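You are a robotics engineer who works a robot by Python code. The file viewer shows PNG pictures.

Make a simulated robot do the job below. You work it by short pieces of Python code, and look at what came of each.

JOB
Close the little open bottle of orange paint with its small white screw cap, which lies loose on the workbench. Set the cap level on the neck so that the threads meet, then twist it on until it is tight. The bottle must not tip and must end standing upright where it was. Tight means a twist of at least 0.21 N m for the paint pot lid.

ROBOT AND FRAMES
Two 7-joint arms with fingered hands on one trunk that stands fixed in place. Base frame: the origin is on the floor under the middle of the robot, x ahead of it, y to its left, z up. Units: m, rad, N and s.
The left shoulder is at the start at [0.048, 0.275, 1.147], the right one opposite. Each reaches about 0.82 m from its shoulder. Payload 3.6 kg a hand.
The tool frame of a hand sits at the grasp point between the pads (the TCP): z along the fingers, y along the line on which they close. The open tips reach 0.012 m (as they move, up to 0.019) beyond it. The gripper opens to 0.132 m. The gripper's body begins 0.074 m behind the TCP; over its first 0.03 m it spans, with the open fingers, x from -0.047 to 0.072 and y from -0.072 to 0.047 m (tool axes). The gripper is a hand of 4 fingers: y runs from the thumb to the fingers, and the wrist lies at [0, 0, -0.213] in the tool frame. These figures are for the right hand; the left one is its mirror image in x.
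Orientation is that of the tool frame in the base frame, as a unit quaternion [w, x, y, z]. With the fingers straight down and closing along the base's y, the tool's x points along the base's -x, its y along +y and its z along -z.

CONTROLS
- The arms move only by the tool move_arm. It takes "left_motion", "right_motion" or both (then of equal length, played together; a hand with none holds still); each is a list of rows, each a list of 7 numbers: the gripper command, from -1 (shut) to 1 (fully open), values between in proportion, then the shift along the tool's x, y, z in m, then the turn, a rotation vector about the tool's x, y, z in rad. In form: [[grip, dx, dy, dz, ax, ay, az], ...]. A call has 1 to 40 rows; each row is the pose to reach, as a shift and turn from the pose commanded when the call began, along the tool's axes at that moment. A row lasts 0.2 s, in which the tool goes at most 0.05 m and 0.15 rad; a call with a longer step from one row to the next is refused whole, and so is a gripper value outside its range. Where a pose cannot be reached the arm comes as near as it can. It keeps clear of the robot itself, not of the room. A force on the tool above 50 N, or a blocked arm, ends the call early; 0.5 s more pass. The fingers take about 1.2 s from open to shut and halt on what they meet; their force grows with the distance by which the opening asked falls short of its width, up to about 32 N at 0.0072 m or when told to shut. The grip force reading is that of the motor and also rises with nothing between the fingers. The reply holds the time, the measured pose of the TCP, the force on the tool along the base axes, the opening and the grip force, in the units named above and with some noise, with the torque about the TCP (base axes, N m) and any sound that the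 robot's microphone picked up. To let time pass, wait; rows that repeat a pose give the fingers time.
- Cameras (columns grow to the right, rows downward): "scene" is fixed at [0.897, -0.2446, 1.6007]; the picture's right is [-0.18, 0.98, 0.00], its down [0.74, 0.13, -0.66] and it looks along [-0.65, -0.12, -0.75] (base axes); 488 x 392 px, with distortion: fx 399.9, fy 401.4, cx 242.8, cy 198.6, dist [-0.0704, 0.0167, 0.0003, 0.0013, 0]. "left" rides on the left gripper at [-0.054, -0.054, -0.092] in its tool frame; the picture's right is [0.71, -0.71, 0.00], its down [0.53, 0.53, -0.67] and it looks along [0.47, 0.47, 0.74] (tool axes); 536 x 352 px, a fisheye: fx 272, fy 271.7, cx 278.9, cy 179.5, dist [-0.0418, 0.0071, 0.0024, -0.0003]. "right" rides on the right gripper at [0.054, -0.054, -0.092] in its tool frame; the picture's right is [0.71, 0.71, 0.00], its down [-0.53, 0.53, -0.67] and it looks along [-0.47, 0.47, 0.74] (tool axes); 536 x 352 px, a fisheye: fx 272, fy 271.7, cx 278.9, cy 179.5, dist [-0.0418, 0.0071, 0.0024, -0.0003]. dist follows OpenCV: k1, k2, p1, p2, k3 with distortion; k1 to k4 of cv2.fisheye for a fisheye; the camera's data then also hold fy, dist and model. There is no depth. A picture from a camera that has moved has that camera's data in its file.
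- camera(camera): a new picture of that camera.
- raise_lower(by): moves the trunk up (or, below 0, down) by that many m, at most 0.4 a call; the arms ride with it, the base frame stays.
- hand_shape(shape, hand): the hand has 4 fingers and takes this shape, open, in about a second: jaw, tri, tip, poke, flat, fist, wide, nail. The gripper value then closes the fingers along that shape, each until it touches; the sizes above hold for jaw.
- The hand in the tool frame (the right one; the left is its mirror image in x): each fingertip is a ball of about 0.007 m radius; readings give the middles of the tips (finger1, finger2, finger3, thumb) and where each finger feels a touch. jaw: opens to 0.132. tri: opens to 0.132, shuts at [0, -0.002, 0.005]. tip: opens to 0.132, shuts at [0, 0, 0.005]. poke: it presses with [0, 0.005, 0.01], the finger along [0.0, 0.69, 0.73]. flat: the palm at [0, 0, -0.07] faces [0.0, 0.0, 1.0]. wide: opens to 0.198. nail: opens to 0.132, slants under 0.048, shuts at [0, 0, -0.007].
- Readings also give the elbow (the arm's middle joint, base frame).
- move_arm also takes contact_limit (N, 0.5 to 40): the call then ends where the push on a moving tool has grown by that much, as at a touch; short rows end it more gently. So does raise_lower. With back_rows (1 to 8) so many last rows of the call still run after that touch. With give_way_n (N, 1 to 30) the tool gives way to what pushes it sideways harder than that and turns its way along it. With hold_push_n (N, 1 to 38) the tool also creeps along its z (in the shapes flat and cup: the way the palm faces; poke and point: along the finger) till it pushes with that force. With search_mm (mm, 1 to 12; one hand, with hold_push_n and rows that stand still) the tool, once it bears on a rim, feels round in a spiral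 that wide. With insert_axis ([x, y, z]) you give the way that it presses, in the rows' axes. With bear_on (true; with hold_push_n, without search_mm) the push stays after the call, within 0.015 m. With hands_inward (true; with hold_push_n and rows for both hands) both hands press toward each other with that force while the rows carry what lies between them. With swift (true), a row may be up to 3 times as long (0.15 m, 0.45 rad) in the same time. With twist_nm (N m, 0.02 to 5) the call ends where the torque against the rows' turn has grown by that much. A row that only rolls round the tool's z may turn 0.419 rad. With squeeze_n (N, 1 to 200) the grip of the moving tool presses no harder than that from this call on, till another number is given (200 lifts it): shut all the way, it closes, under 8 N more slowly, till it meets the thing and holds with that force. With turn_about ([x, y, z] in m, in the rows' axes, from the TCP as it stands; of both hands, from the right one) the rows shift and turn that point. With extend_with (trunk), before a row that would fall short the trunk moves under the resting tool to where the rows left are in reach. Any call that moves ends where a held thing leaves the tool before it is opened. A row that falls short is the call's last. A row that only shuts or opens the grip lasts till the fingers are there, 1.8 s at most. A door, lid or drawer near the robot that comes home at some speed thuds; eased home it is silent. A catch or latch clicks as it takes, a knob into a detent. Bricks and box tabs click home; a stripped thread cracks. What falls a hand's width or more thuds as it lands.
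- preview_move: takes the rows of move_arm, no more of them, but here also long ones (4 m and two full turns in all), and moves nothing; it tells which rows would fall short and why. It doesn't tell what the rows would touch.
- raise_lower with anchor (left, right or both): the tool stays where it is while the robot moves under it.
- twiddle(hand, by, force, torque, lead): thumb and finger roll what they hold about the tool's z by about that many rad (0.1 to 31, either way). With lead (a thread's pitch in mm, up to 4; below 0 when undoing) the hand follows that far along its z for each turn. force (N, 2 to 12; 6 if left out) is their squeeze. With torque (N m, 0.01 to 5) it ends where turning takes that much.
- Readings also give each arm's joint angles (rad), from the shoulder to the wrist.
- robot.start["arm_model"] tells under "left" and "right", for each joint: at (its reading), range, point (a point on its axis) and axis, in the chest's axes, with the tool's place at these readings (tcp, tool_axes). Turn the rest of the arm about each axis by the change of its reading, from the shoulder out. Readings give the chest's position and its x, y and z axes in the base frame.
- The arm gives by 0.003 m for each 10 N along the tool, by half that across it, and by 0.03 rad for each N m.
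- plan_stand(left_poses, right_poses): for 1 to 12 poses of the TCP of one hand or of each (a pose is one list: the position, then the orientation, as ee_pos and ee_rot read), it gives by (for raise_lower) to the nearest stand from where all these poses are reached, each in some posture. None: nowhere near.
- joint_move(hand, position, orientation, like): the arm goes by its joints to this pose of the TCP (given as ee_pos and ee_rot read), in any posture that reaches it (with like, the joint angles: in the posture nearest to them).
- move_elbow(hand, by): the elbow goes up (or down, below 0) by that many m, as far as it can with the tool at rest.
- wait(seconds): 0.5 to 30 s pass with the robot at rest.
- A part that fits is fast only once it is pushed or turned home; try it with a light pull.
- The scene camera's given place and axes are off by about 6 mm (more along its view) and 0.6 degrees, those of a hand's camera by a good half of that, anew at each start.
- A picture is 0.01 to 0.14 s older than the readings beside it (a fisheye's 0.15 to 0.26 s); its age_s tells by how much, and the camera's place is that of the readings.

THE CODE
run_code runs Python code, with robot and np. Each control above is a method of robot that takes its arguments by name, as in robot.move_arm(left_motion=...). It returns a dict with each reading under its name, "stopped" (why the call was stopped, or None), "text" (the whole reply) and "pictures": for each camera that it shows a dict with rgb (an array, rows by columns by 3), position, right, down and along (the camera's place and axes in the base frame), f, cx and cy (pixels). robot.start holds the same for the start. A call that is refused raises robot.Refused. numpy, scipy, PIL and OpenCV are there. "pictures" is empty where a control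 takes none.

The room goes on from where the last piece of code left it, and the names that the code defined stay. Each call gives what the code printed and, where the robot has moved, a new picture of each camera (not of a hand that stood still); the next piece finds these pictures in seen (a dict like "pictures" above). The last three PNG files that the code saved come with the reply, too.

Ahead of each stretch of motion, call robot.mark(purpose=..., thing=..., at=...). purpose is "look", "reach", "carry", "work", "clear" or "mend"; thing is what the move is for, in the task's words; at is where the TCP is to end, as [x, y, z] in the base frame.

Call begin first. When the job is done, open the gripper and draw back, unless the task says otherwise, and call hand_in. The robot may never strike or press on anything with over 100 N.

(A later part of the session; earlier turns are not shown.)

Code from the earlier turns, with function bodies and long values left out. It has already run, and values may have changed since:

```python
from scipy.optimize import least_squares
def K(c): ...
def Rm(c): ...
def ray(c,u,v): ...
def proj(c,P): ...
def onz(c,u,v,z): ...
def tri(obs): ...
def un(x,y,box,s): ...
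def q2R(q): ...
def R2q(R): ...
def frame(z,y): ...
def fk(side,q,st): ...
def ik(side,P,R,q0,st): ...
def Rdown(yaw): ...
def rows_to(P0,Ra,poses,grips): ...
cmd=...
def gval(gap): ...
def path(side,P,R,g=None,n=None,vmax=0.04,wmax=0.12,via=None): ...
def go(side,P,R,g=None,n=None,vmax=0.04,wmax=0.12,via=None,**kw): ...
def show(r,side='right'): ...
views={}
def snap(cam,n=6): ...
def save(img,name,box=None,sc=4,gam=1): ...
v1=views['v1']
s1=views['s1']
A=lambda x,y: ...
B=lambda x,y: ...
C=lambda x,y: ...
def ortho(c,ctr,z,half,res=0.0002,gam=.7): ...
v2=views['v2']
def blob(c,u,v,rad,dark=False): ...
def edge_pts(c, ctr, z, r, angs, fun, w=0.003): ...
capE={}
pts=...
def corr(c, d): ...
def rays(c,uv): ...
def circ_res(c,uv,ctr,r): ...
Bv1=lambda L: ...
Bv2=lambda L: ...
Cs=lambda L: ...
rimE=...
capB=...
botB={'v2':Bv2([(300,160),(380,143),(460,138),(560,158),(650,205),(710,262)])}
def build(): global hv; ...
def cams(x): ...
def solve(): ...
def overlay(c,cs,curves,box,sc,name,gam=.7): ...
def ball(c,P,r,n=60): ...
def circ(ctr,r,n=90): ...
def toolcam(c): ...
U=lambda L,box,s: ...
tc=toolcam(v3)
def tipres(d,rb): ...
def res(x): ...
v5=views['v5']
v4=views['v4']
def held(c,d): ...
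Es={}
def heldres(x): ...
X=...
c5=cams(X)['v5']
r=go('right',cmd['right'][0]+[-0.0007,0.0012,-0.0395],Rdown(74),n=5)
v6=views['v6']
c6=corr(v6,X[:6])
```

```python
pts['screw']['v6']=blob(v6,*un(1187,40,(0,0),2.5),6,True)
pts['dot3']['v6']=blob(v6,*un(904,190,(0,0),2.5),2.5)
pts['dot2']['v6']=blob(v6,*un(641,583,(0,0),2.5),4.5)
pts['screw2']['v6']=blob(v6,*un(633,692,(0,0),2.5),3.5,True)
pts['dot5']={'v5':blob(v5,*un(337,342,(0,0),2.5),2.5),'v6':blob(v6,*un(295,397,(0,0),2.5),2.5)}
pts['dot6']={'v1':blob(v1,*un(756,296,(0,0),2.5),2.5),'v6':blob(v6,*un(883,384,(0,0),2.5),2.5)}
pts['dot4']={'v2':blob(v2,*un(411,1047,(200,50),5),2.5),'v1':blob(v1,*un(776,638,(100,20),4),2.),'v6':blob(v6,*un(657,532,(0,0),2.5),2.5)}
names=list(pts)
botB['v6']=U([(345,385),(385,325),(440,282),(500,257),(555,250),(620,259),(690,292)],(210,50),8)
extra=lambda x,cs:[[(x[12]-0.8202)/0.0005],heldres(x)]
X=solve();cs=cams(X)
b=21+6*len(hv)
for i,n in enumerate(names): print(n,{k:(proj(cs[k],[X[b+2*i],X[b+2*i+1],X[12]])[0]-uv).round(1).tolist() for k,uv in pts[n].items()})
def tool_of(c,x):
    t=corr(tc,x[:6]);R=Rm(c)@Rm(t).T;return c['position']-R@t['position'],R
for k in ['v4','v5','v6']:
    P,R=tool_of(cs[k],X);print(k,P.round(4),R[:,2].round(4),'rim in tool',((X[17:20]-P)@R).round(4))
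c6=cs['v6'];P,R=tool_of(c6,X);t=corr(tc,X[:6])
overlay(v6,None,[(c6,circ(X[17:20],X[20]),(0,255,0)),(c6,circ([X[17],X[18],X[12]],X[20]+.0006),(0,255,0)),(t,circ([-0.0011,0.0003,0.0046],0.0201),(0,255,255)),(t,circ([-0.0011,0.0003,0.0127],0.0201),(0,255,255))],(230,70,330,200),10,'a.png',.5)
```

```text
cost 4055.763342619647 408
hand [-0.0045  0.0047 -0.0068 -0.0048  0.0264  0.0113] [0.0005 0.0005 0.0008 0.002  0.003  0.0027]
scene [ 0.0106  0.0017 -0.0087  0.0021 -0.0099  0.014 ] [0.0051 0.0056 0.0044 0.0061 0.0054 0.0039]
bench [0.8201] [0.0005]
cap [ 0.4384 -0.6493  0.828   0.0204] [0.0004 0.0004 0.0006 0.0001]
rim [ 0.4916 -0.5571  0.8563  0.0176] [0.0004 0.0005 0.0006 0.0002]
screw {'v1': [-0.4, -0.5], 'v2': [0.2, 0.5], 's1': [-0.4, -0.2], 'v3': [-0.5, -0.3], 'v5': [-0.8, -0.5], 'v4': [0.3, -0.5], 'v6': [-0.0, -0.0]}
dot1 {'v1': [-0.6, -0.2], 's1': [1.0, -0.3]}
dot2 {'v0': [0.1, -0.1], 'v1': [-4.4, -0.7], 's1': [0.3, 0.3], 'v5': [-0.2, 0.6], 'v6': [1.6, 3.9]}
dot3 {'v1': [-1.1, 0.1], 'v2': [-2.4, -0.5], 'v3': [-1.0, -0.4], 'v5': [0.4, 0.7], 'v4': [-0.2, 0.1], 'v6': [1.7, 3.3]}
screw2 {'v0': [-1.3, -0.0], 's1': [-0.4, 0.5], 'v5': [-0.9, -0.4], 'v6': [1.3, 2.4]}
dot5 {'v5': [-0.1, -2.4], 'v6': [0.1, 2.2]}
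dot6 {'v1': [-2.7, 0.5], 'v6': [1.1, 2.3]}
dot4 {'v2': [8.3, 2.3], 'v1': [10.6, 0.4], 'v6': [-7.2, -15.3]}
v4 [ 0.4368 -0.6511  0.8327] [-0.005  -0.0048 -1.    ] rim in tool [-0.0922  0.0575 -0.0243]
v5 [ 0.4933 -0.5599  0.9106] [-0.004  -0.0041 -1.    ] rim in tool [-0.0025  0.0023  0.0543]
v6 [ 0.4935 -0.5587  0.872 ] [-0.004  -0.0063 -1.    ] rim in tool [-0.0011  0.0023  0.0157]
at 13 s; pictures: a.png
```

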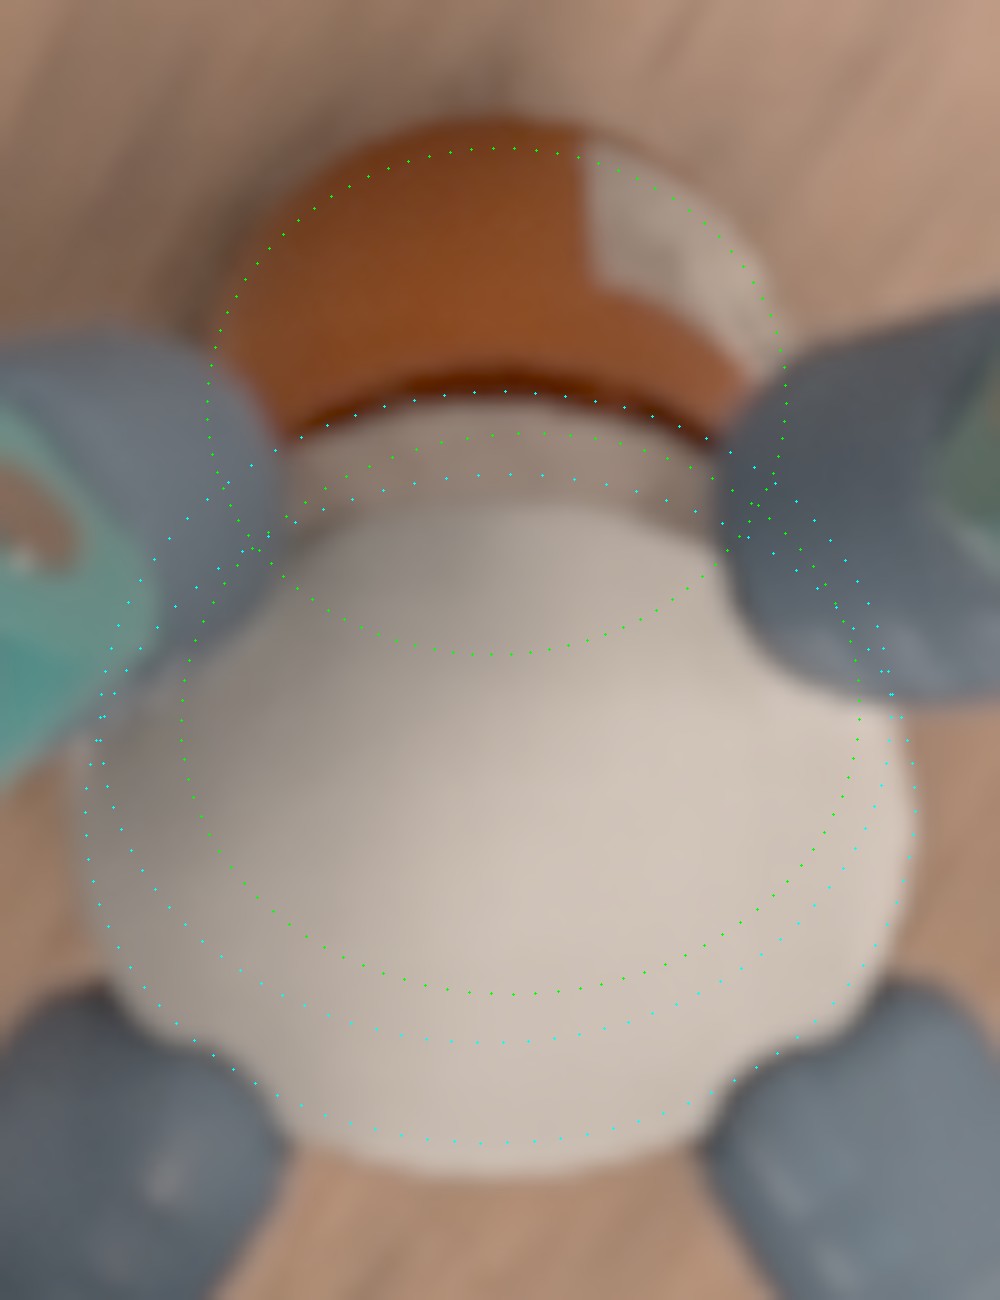

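```python
pts.pop('dot4');names=list(pts)
def report():
    global cs
    cs=cams(X);b=21+6*len(hv)
    for i,n in enumerate(names): print(n,{k:(proj(cs[k],[X[b+2*i],X[b+2*i+1],X[12]])[0]-uv).round(1).tolist() for k,uv in pts[n].items()})
    for k in hv[3:]:
        P,R=tool_of(cs[k],X);print(k,P.round(4),R[:,2].round(4),'rim in tool',((X[17:20]-P)@R).round(4))
X=solve();report()
c6=cs['v6'];t=corr(tc,X[:6])
overlay(v6,None,[(c6,circ(X[17:20],X[20]),(0,255,0)),(c6,circ([X[17],X[18],X[12]],X[20]+.0006),(0,255,0)),(t,circ([-0.0011,0.0003,0.0046],0.0201),(0,255,255)),(t,circ([-0.0011,0.0003,0.0127],0.0201),(0,255,255))],(230,70,330,200),10,'a.png',.5)
```

```text
cost 103.06839409572015 402
hand [-0.0013  0.0054 -0.0053 -0.0004  0.0069  0.0044] [0.0005 0.0005 0.0008 0.0021 0.003  0.0027]
scene [ 0.0014 -0.0003 -0.0114  0.0012 -0.0019  0.0096] [0.0051 0.0056 0.0044 0.0061 0.0055 0.0039]
bench [0.8201] [0.0005]
cap [ 0.4393 -0.6499  0.8283  0.0201] [0.0004 0.0004 0.0006 0.0001]
rim [ 0.4919 -0.5591  0.856   0.0165] [0.0004 0.0005 0.0006 0.0002]
screw {'v1': [0.2, -0.0], 'v2': [-0.1, 0.3], 's1': [-0.0, -0.2], 'v3': [-0.1, -0.2], 'v5': [-0.2, -0.1], 'v4': [0.0, -0.5], 'v6': [-0.1, -0.4]}
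dot1 {'v1': [-0.1, -0.1], 's1': [0.2, 0.1]}
dot2 {'v0': [0.2, -0.1], 'v1': [-0.5, -0.4], 's1': [0.3, 0.2], 'v5': [0.0, 0.0], 'v6': [-0.0, 0.3]}
dot3 {'v1': [0.0, 0.1], 'v2': [0.1, 0.2], 'v3': [-0.1, -0.3], 'v5': [0.2, -0.1], 'v4': [-0.1, 0.1], 'v6': [-0.1, 0.2]}
screw2 {'v0': [-0.3, -0.2], 's1': [-0.1, 0.1], 'v5': [-0.2, -0.0], 'v6': [0.2, -0.1]}
dot5 {'v5': [0.1, -0.3], 'v6': [-0.1, 0.3]}
dot6 {'v1': [-0.1, -0.2], 'v6': [-0.1, 0.1]}
v3 [ 0.438  -0.6518  0.8329] [-0.0019 -0.0048 -1.    ] rim in tool [-0.0908  0.0567 -0.0236]
v4 [ 0.4378 -0.6516  0.8326] [-0.0035 -0.0055 -1.    ] rim in tool [-0.0909  0.0565 -0.0241]
v5 [ 0.4924 -0.5611  0.9113] [-0.0044 -0.0038 -1.    ] rim in tool [-0.0021  0.0009  0.0554]
v6 [ 0.4918 -0.5595  0.8745] [-0.0043  0.0013 -1.    ] rim in tool [-0.0004 -0.      0.0185]
at 13 s; pictures: a.png
```

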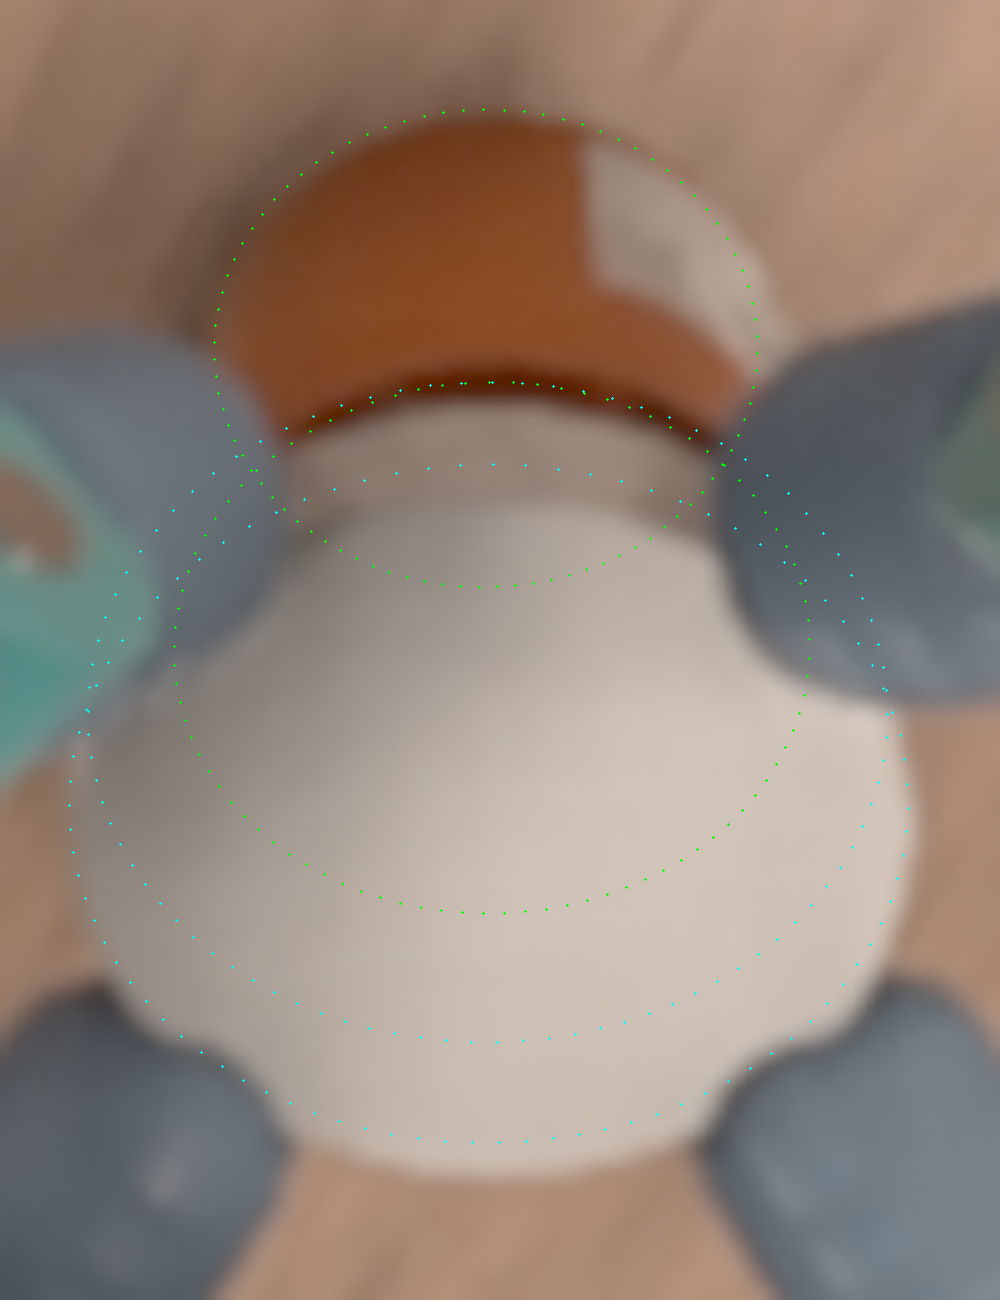

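```python
r=robot.wait(seconds=0.5);show(r);st7=r
views['v7']=snap('right');v7=views['v7']
for n in ['screw','dot3','dot2','screw2','dot5','dot6']:
    rad={'screw':6,'dot2':4.5,'screw2':3.5}.get(n,2.5);u,v=pts[n]['v6']
    p=blob(v7,u,v+1,rad+1,'screw' in n);p=blob(v7,*p,rad,'screw' in n);print(n,np.round(np.array(p)-[u,v],2));pts[n]['v7']=p
save(v7['rgb'],'a.png',(230,70,330,200),10,.5)
```

```text
t: 13.3
right_ee_pos: [0.4931, -0.5595, 0.8733]
right_ee_rot: [-0.001, -0.601, 0.799, -0.001]
right_contact_force: [-0.1, 0.1, -0.7]
right_mean force: [-0.33, 0.17, 0.06]
right_torque: [-0.01, 0.03, -0.01]
right_finger_gap: 0.0355
right_grip_force: 12.3
right_shape: jaw
right_fingertips: [[0.0233, -0.0004, 0.0053], [-0.0007, 0.0242, 0.0052], [-0.026, -0.0007, 0.0047], [0.0, -0.0229, 0.005]]
right_touch: [[0.0192, -0.0001, 0.0048], [0.0001, 0.0203, 0.0047], [-0.021, -0.0007, 0.0049], [0.0001, -0.0192, 0.0064]]
right_joint angles: [0.88, 1.283, -0.78, 1.197, 1.461, -1.548, -2.794]
right_elbow: [0.2012, -0.5488, 1.0974]
trunk travel left (down, up): [-0.401, 0.275]
chest position: [0.0095, -0.0002, 1.1243]
chest axes: [[0.9993, 0.0, -0.0387], [0.0, 1.0, 0.0001], [0.0387, -0.0001, 0.9993]]
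right pos sd [0. 0. 0.] img sd 4.13
screw [2.92 0.79]
dot3 [1.45 1.41]
dot2 [-0.17  2.56]
screw2 [0.85 4.4 ]
dot5 [-1.62  2.27]
dot6 [1.02 2.51]
at 13 s; pictures: scene, a.png
```

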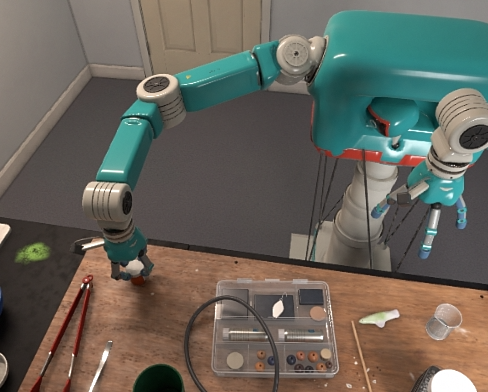

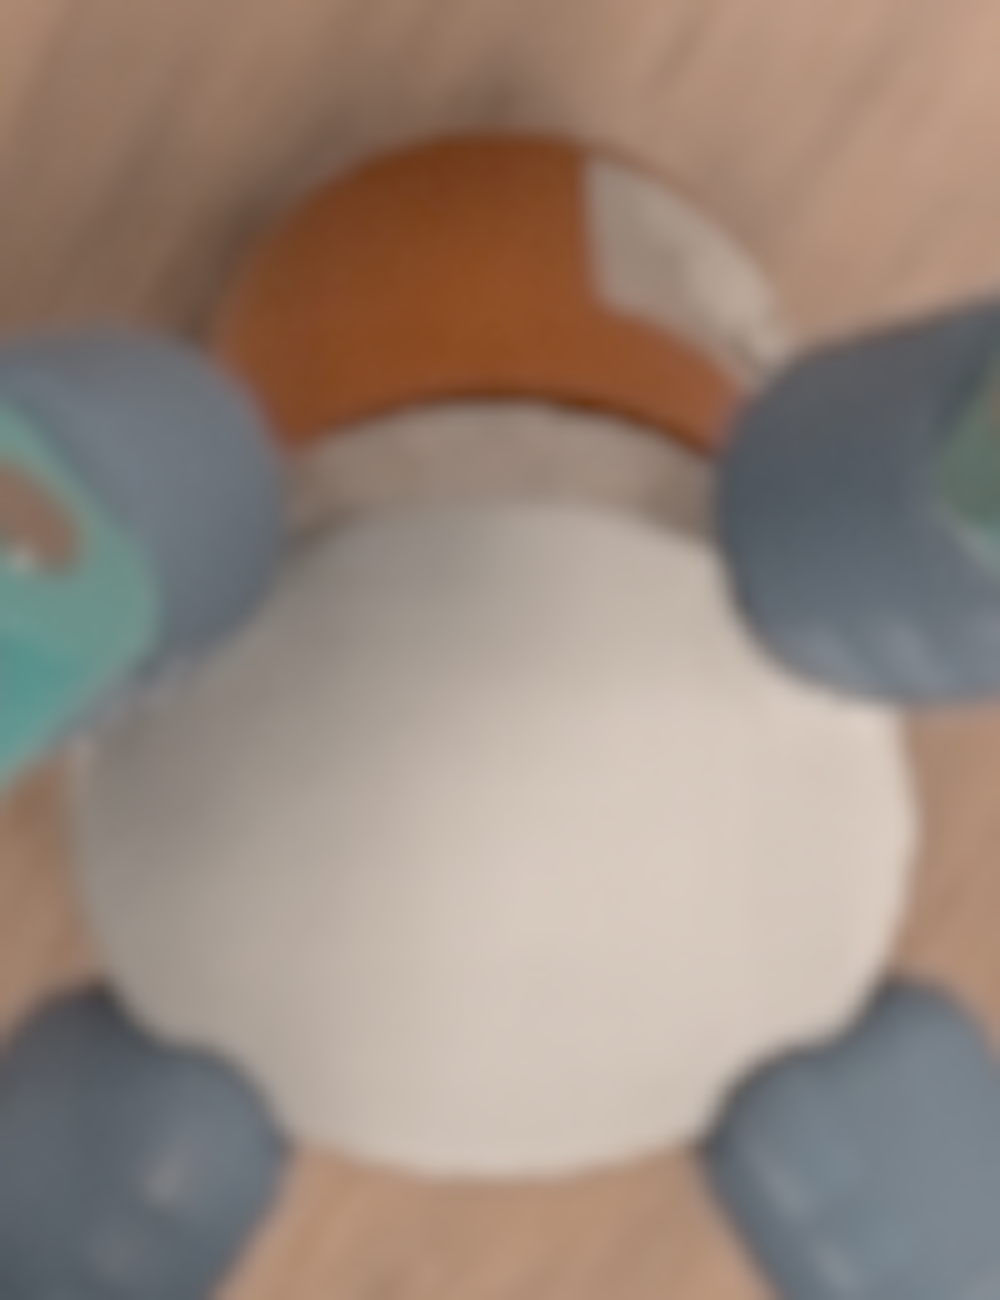

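```python
botB['v7']=U([(232,290),(275,215),(345,162),(420,137),(495,129),(580,140),(660,175)],(230,70),10)
held7=U([(72,790),(78,880),(105,970),(330,1158),(410,1173),(495,1178),(580,1172),(665,1155),(880,985),(908,900),(917,830),(908,750)],(230,70),10)
held7n=U([(340,522),(420,505),(500,502),(600,509),(690,535)],(230,70),10)
held7b=U([(305,447),(380,415),(440,404),(500,401),(570,408),(640,428),(705,457)],(230,70),10)
lag={'v1':0.002,'v2':0.003,'v3':0.0008,'v5':0.002,'v6':0.004}
def res(x):
    cs=cams(x);o=[x[:3]/0.005,x[3:6]/0.006,x[6:9]/0.008,x[9:12]/0.01]
    for i,k in enumerate(hv): o+=[x[21+6*i:24+6*i]/lag.get(k,0.0006),x[24+6*i:27+6*i]/(0.006 if k in('v1','v2','v5') else 0.002)]
    b=21+6*len(hv)
    for i,n in enumerate(names):
        for k,uv in pts[n].items(): o.append((proj(cs[k],[x[b+2*i],x[b+2*i+1],x[12]+(0.0005 if 'screw' in n else 0)])[0]-uv)/0.3)
    for k,E in capE.items(): o.append(circ_res(cs[k],E,x[13:16],x[16])/(1.0 if k[0]=='v' else 1.5))
    for k,E in capB.items(): o.append(circ_res(cs[k],E,[x[13],x[14],x[12]],x[16])/0.8)
    for k,E in rimE.items(): o.append(circ_res(cs[k],E,x[17:20],x[20])/0.9)
    for k,E in botB.items(): o.append(circ_res(cs[k],E,[x[17],x[18],x[12]],x[20]+dR)/1.5)
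    o.append((proj(cs['s1'],x[17:20])[0]-un(610,490,(85,230),12))/0.5)
    o+=extra(x,cs)
    return np.concatenate(o)
dR=0.0004
def heldres(x):
    P,R=tool_of(cams(x)['v4'],x);return (((x[13:16]-P)@R)[:2]-[-0.0011,0.0003])/0.0006
extra=lambda x,cs:[[(x[12]-0.8202)/0.0005],heldres(x)]
X=solve();report();t=corr(tc,X[:6])
P,R=tool_of(cs['v4'],X);c4=(X[13:16]-P)@R;print('cap top in tool at the grasp',c4.round(4))
f=least_squares(lambda p:np.r_[circ_res(t,held7,p,X[16]),circ_res(t,held7n,p,X[16])/2,circ_res(t,held7b,p+[0,0,X[15]-X[12]],X[16])],c4,x_scale=.001);print('now',f.x.round(4),f.fun.round(1))
f=least_squares(lambda p:np.r_[circ_res(t,held7,np.r_[p,c4[2]],X[16]),circ_res(t,held7b,np.r_[p,c4[2]+X[15]-X[12]],X[16])],c4[:2],x_scale=.001);print('now, same z',f.x.round(4),f.fun.round(1))
c7=cs['v7']
overlay(v7,None,[(c7,circ(X[17:20],X[20]),(0,255,0)),(c7,circ([X[17],X[18],X[12]],X[20]+dR),(0,255,0)),(t,circ(c4,X[16]),(0,255,255)),(t,circ(c4+[0,0,X[15]-X[12]],X[16]),(0,255,255))],(230,70,330,200),10,'a.png',.5)
```

```text
cost 71.22986820716795 401
hand [-0.0002  0.0042 -0.0041 -0.0012 -0.0007  0.0031] [0.0008 0.0007 0.0009 0.0023 0.0033 0.0031]
scene [-0.0027 -0.0003 -0.0093 -0.0002  0.0012  0.0124] [0.005  0.0055 0.0044 0.006  0.0053 0.0038]
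bench [0.8201] [0.0005]
cap [ 0.4395 -0.6502  0.8282  0.0198] [0.0007 0.0007 0.0006 0.0001]
rim [ 0.492  -0.5604  0.8554  0.0164] [0.0006 0.0007 0.0006 0.0002]
screw {'v1': [-0.1, -0.1], 'v2': [0.0, -0.1], 's1': [0.1, -0.1], 'v3': [-0.1, -0.3], 'v5': [-0.4, 0.0], 'v4': [-0.0, -0.4], 'v6': [-0.4, -0.1], 'v7': [-0.6, -0.4]}
dot1 {'v1': [0.0, 0.0], 's1': [-0.0, -0.0]}
dot2 {'v0': [-0.0, -0.1], 'v1': [-0.1, 0.1], 's1': [0.1, 0.2], 'v5': [0.0, -0.3], 'v6': [-0.1, -0.1], 'v7': [0.1, 0.5]}
dot3 {'v1': [-0.1, -0.0], 'v2': [0.0, 0.3], 'v3': [-0.1, -0.3], 'v5': [0.1, -0.1], 'v4': [-0.1, 0.1], 'v6': [-0.0, 0.1], 'v7': [0.1, 0.1]}
screw2 {'v0': [0.0, -0.1], 's1': [0.1, 0.0], 'v5': [0.1, -0.0], 'v6': [0.3, 0.1], 'v7': [-0.4, -1.3]}
dot5 {'v5': [-0.1, -0.1], 'v6': [0.0, -0.1], 'v7': [0.1, 0.2]}
dot6 {'v1': [0.0, 0.0], 'v6': [-0.1, -0.1], 'v7': [0.1, 0.1]}
v3 [ 0.4385 -0.6512  0.8332] [-0.0015 -0.0039 -1.    ] rim in tool [-0.0895  0.0553 -0.0226]
v4 [ 0.4383 -0.6512  0.833 ] [-0.0028 -0.0045 -1.    ] rim in tool [-0.0897  0.0552 -0.023 ]
v5 [ 0.4922 -0.5624  0.9122] [-0.0064 -0.0036 -1.    ] rim in tool [-0.0022  0.0005  0.0568]
v6 [ 0.4918 -0.5604  0.8759] [-0.0042 -0.0012 -1.    ] rim in tool [-0.0001 -0.0002  0.0205]
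v7 [ 0.4916 -0.56    0.8726] [-0.0011 -0.0049 -1.    ] rim in tool [ 0.0002 -0.0004  0.0172]
cap top in tool at the grasp [-0.0015  0.0003  0.0048]
now [-0.     -0.0003  0.0022] [-0.1 -0.7 -0.4  0.6  0.2  0.   0.1  0.5  0.1 -0.6 -0.5 -0.  -0.3 -0.3
 -0.5 -0.3 -0.2 -0.2  0.5  0.5  0.5  0.4  0.1 -0.2]
now, same z [-0.0012  0.0009] [1.  0.5 0.9 1.8 1.4 1.2 1.3 1.7 1.2 0.4 0.4 0.7 0.5 1.1 1.1 1.1 1.  0.6
 0.4]
at 13 s; pictures: a.png
```

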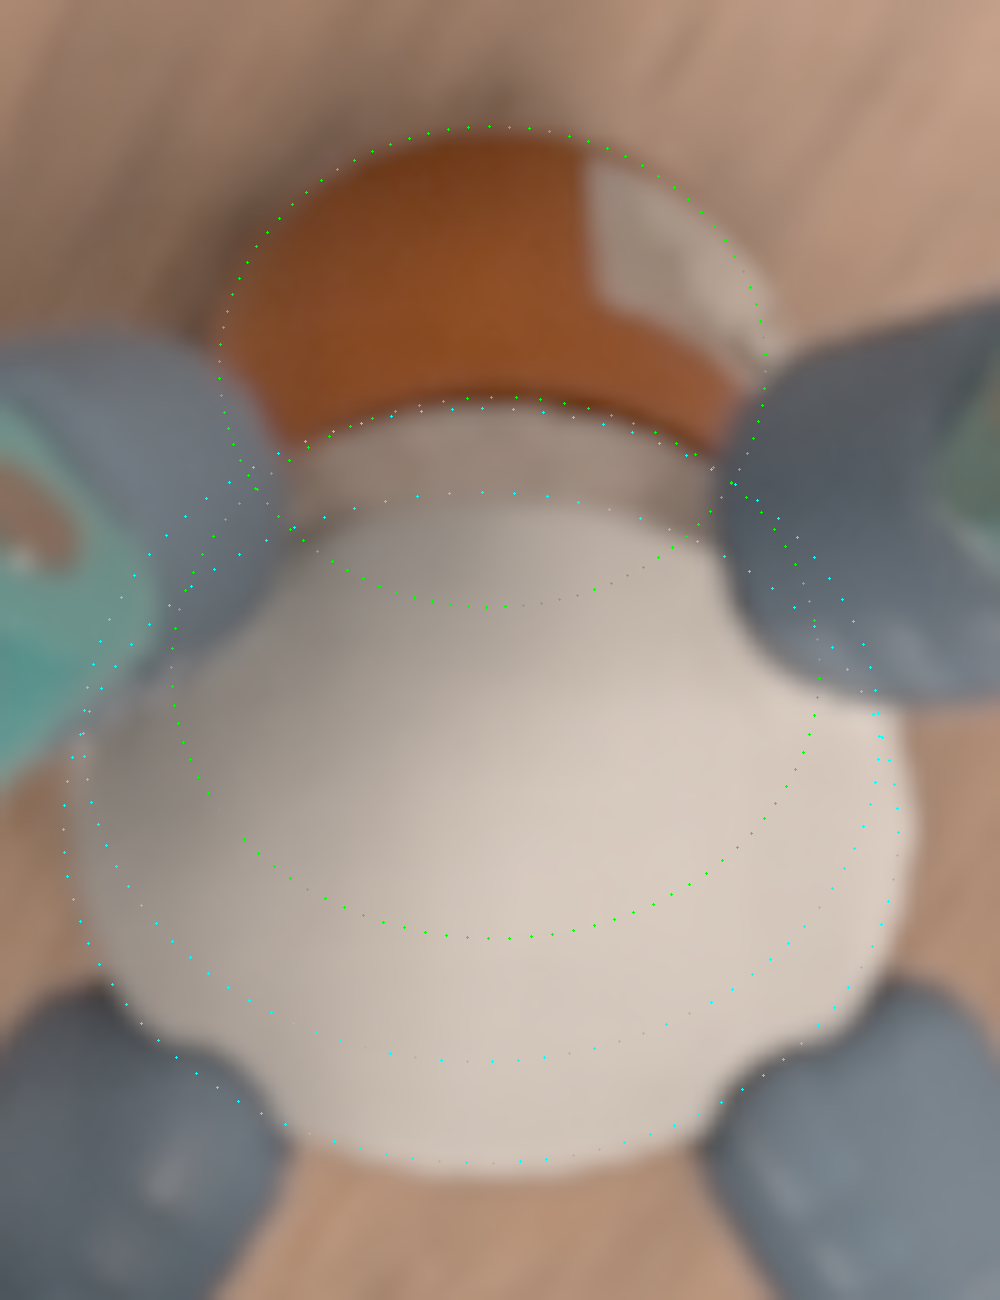

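```python
robot.mark(purpose='carry',thing='white screw cap',at=[0.4922,-0.561,0.863])
rows=[[-1,0.0006,-0.0005,0.0008,0.016,0,0],[-1,0.0011,-0.0009,0.002,0.03,0,0]]+[[-1,0.0011,-0.0009,0.002+0.001*i,0.03,0,0] for i in range(1,13)]
r=robot.move_arm(right_motion=rows,contact_limit=2.5,turn_about=[-0.001,0.0006,0.012])
show(r);st8=r
views['v8']=snap('right');v8=views['v8']
save(v8['rgb'],'a.png',(230,70,330,200),10,.5)
save(snap('scene')['rgb'],'c.png',(95,225,175,305),12,.7)
```

```text
t: 16.0
right_ee_pos: [0.491, -0.561, 0.8654]
right_ee_rot: [0.009, -0.601, 0.799, -0.012]
right_contact_force: [1.1, 0.3, 1.5]
right_torque: [0.03, -0.02, 0.01]
right_finger_gap: 0.036
right_grip_force: 12.4
right_shape: jaw
right_fingertips: [[0.0233, -0.0004, 0.0053], [0.0004, 0.0247, 0.0044], [-0.026, -0.0007, 0.0047], [0.0, -0.0229, 0.005]]
right_touch: [[0.0193, 0.0004, 0.0045], [-0.0001, 0.0197, 0.0049], [-0.0209, -0.0005, 0.0052], [0.0, -0.0191, 0.006]]
right_joint angles: [0.846, 1.292, -0.77, 1.223, 1.454, -1.501, -2.786]
right_elbow: [0.1939, -0.5514, 1.0935]
right joints allow a turn about the tool's z of: [5.76, -0.175]
trunk travel left (down, up): [-0.401, 0.275]
chest position: [0.0093, -0.0, 1.1243]
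chest axes: [[0.9993, 0.0, -0.0385], [0.0, 1.0, -0.0001], [0.0385, 0.0001, 0.9993]]
stopped in row 11 (right hand): the force on the tool changed by as much as was asked; the commanded pose now lies on the row's line, as far along as the tool got
right pos sd [0. 0. 0.] img sd 4.97
scene pos sd [0. 0. 0.] img sd 0.71
at 16 s; pictures: scene, right, a.png, c.png
```

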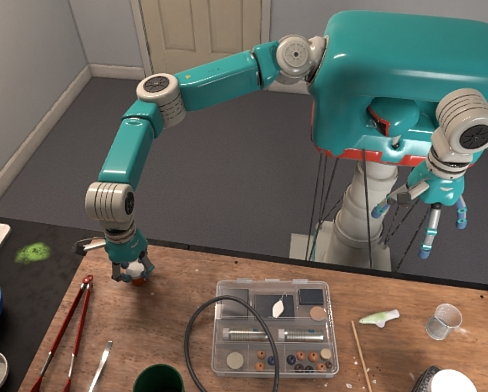

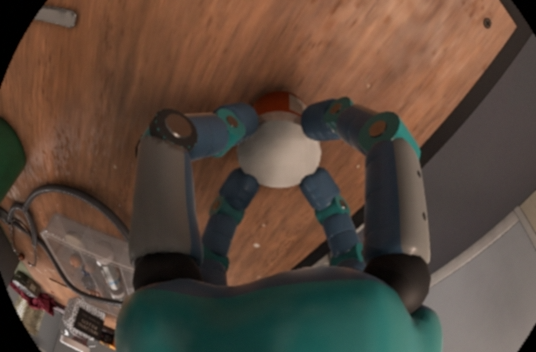

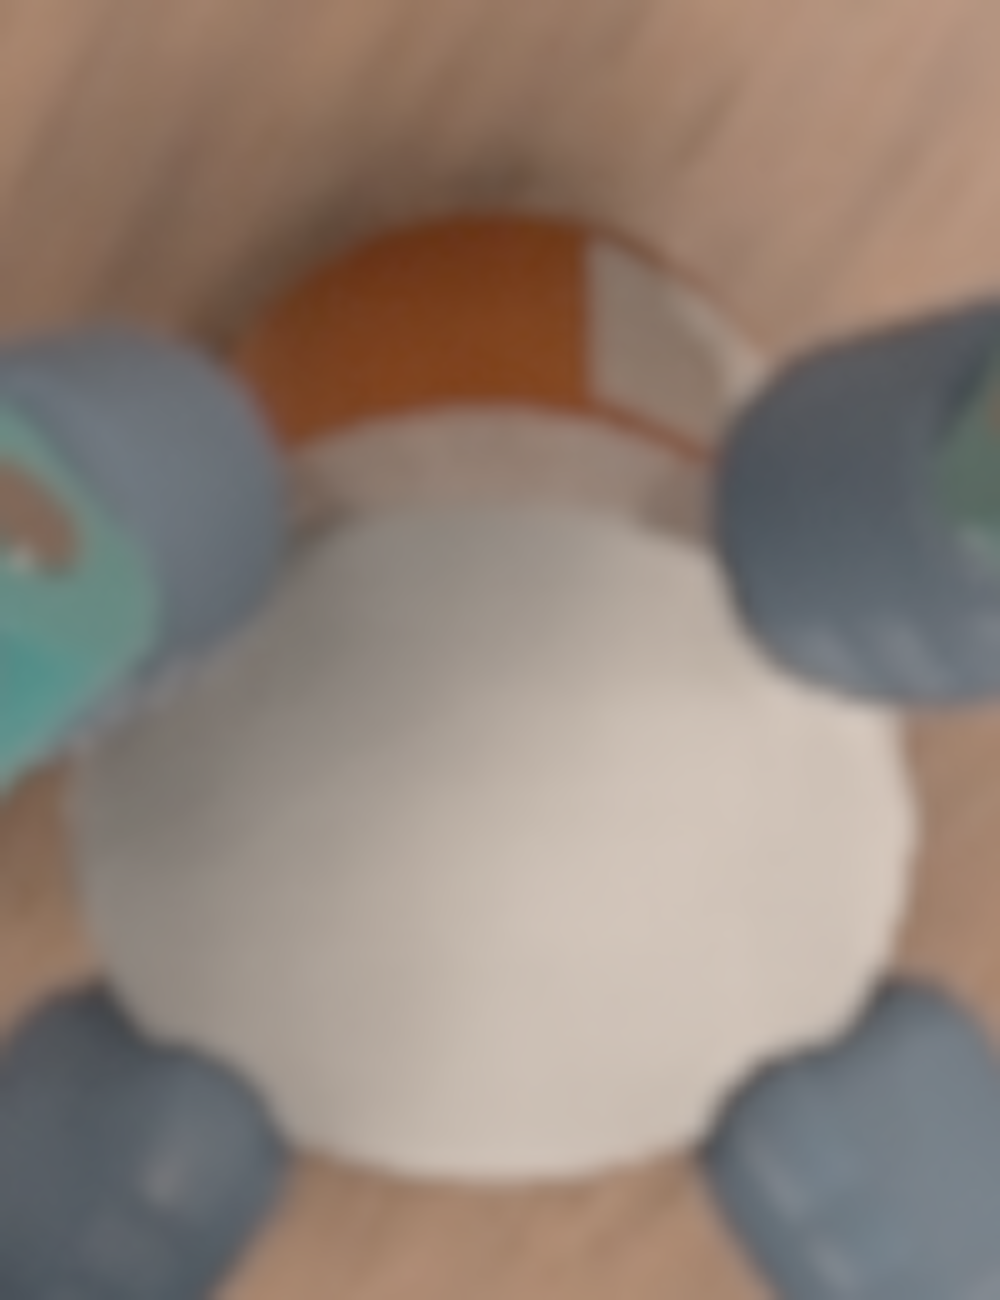

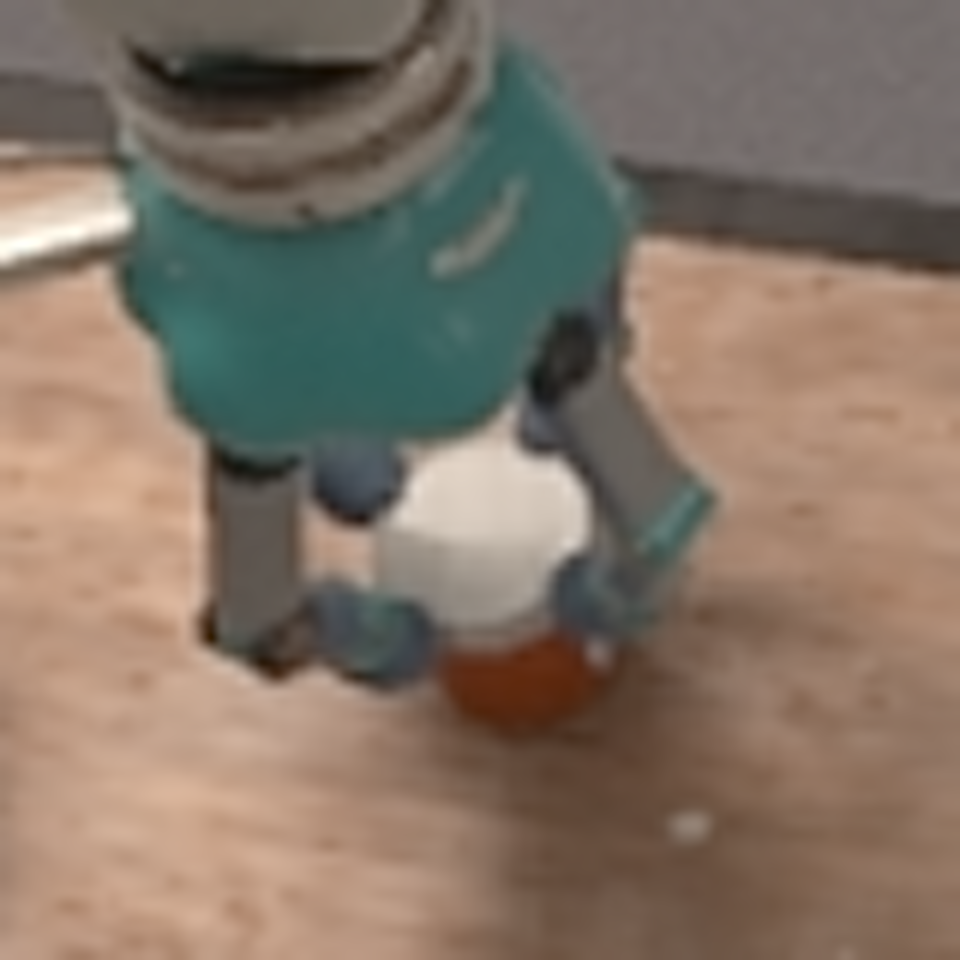

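```python
def register(c,x,guess=None):
    c0=corr(c,x[:6]);b=21+6*len(hv);obs=[];W=[]
    for i,n in enumerate(names):
        P=np.array([x[b+2*i],x[b+2*i+1],x[12]+(0.0005 if 'screw' in n else 0)]);u,v=proj(c0,P)[0]
        if n in guess:
            rad={'screw':6,'dot2':4.5,'screw2':3.5}.get(n,2.5)
            p=blob(c,u,v,rad+1.5,'screw' in n);p=blob(c,*p,rad,'screw' in n);obs.append(p);W.append(P)
    f=least_squares(lambda d:np.r_[((proj(corr(c0,d),np.array(W))-obs)/0.3).ravel(),d[:3]/0.001,d[3:]/0.003],np.zeros(6),x_scale=.001)
    print('reg',f.x.round(4),(f.fun[:-6]*.3).round(1));return corr(c0,f.x)
hv=[k for k in hv]
c8=register(v8,X,['screw','dot3','dot2','screw2','dot5','dot6'])
P,R=tool_of(c8,X);print(P.round(4),R[:,2].round(4),'old rim in tool',((X[17:20]-P)@R).round(4))
b8=U([(232,375),(285,300),(345,250),(420,221),(495,212),(580,221),(660,260),(730,320)],(230,70),10)
f=least_squares(lambda p:circ_res(c8,b8,[p[0],p[1],X[12]],X[20]+dR),X[17:19],x_scale=.001);print('base now',f.x.round(4),f.fun.round(1))
f=least_squares(lambda p:circ_res(cs['v7'],botB['v7'],[p[0],p[1],X[12]],X[20]+dR),X[17:19],x_scale=.001);print('base before',f.x.round(4),f.fun.round(1))
h8=U([(72,790),(78,880),(105,970),(330,1162),(410,1178),(495,1183),(580,1176),(665,1158),(880,985),(908,900),(917,830),(908,750)],(230,70),10)
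h8b=U([(305,447),(380,416),(440,406),(500,405),(570,412),(640,433),(705,462)],(230,70),10)
f=least_squares(lambda p:np.r_[circ_res(c8,h8,p,X[16]+.0003),circ_res(c8,h8b,p-[0,0,X[15]-X[12]],X[16]+.0003)],[.492,-.56,.861],x_scale=.001);print('cap top',f.x.round(4),f.fun.round(1))
overlay(v8,None,[(c8,circ([X[17],X[18],X[12]],X[20]+dR),(0,255,0))],(230,70,330,200),10,'a.png',.5)
s8=snap('scene');sC=cs['s1']
for nm,im in [('b.png',s1),('c.png',s8)]:
    overlay(im,None,[(sC,circ([X[17],X[18],X[12]],X[20]+dR),(0,255,0)),(sC,circ(X[17:20],X[20]),(0,255,0))],(115,250,160,295),16,nm,.6)
```

```text
reg [ 0.0012 -0.     -0.0004  0.0031 -0.0096  0.0071] [-0.  -1.4  2.1  0.7  0.2  0.1 -6.1 -1.4  2.   1.5  1.1  0.2]
[ 0.4924 -0.5614  0.8649] [ 0.0314 -0.0063 -0.9995] old rim in tool [-0.0008  0.001   0.0095]
base now [ 0.4927 -0.5598] [-0.1  0.2 -0.1 -0.   0.  -0.2  0.2  0. ]
base before [ 0.4921 -0.5603] [ 0.1 -0.3 -0.1  0.2  0.3  0.  -0.3]
cap top [ 0.4923 -0.5602  0.861 ] [ 0.2  0.7  0.2 -0.7 -0.3 -0.   0.1 -0.2  0.1  0.5  0.2 -0.4  0.1 -0.4
 -0.4 -0.3 -0.2  0.2  0.4]
scene pos sd [0. 0. 0.] img sd 0.71
at 16 s; pictures: a.png, b.png, c.png
```

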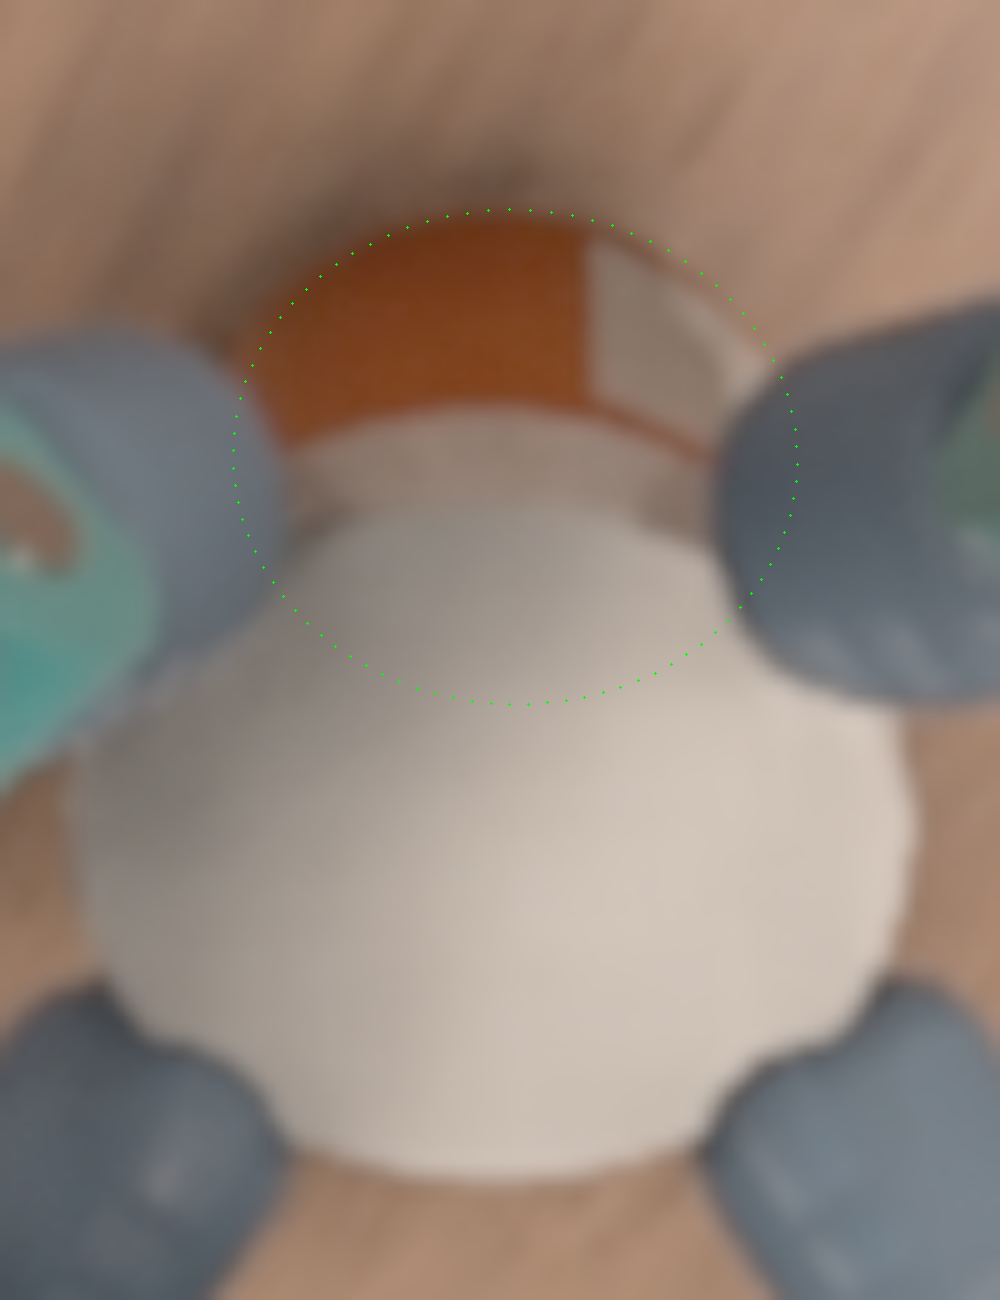

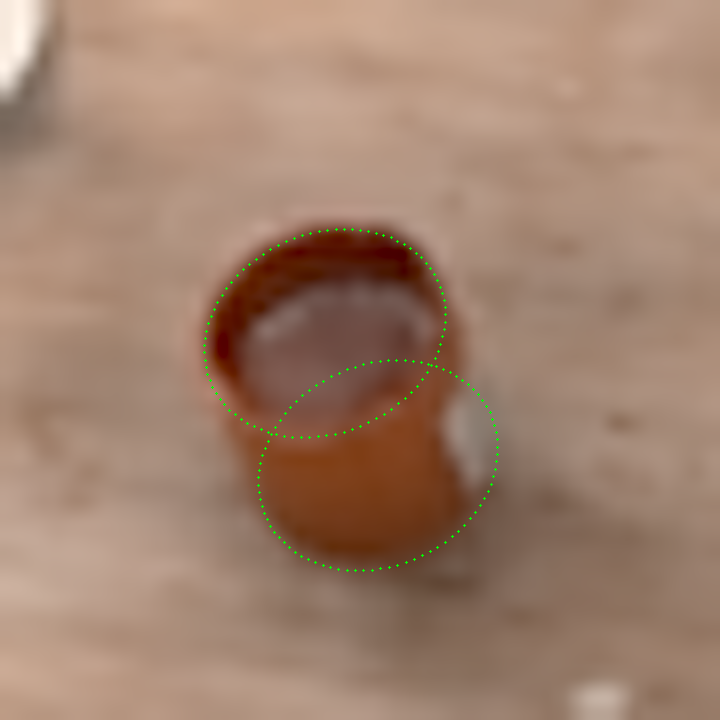

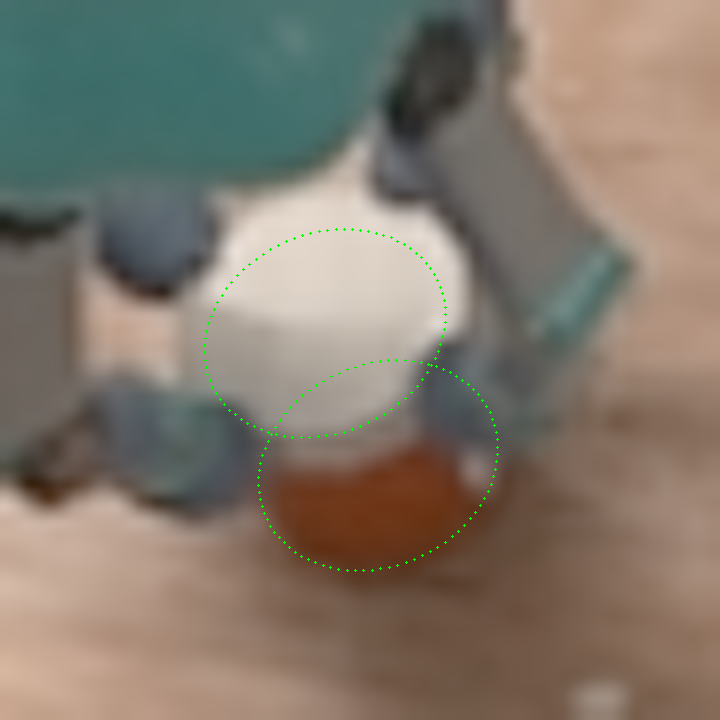

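```python
robot.mark(purpose='work',thing='white screw cap',at=[0.492,-0.56,0.864])
ax=np.array([0,np.sin(0.03),np.cos(0.03)])
th=np.cumsum([0.0,0.05,0.1]+[0.145]*16+[0.08])
rows=[[-1,0,0,0]+[float(v) for v in ax*a] for a in th]
r=robot.move_arm(right_motion=rows,turn_about=[-0.001,0.0005,0.008],hold_push_n=8,squeeze_n=18,twist_nm=0.15)
show(r);st9=r
views['v9']=snap('right');v9=views['v9']
def yaw_of(r,side='right'):
    R=q2R(r[side+'_ee_rot']);return np.degrees(np.arctan2(-R[1,0],-R[0,0]))
print('yaw',yaw_of(r))
save(v9['rgb'],'a.png',(230,70,330,200),10,.5)
save(snap('scene')['rgb'],'c.png',(95,225,175,305),12,.7)
```

```text
t: 20.5
right_ee_pos: [0.491, -0.5575, 0.8636]
right_ee_rot: [-0.006, 0.588, 0.809, -0.012]
right_contact_force: [-1.1, 0.9, 8.1]
right_torque: [-0.02, -0.01, 0.08]
right_finger_gap: 0.0361
right_grip_force: 18.0
right_shape: jaw
right_fingertips: [[0.0209, 0.0, 0.0047], [0.0004, 0.0247, 0.0044], [-0.026, -0.0007, 0.0047], [-0.0001, -0.0223, 0.0046]]
right_touch: [[0.0185, 0.0, 0.0045], [-0.0005, 0.02, 0.0054], [-0.0216, -0.0006, 0.005], [-0.0004, -0.019, 0.0054]]
right_joint angles: [0.817, 1.204, -0.632, 1.162, 1.339, -1.628, -0.267]
right_elbow: [0.208, -0.5385, 1.0748]
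right joints allow a turn about the tool's z of: [3.316, -2.618]
trunk travel left (down, up): [-0.401, 0.275]
chest position: [0.008, 0.0005, 1.1233]
chest axes: [[0.9993, 0.0, -0.0379], [0.0, 1.0, -0.0005], [0.0379, 0.0005, 0.9993]]
right pos sd [0. 0. 0.] img sd 3.01
yaw -72.01771302714447
scene pos sd [0. 0. 0.] img sd 0.71
at 20 s; pictures: scene, right, a.png, c.png
```

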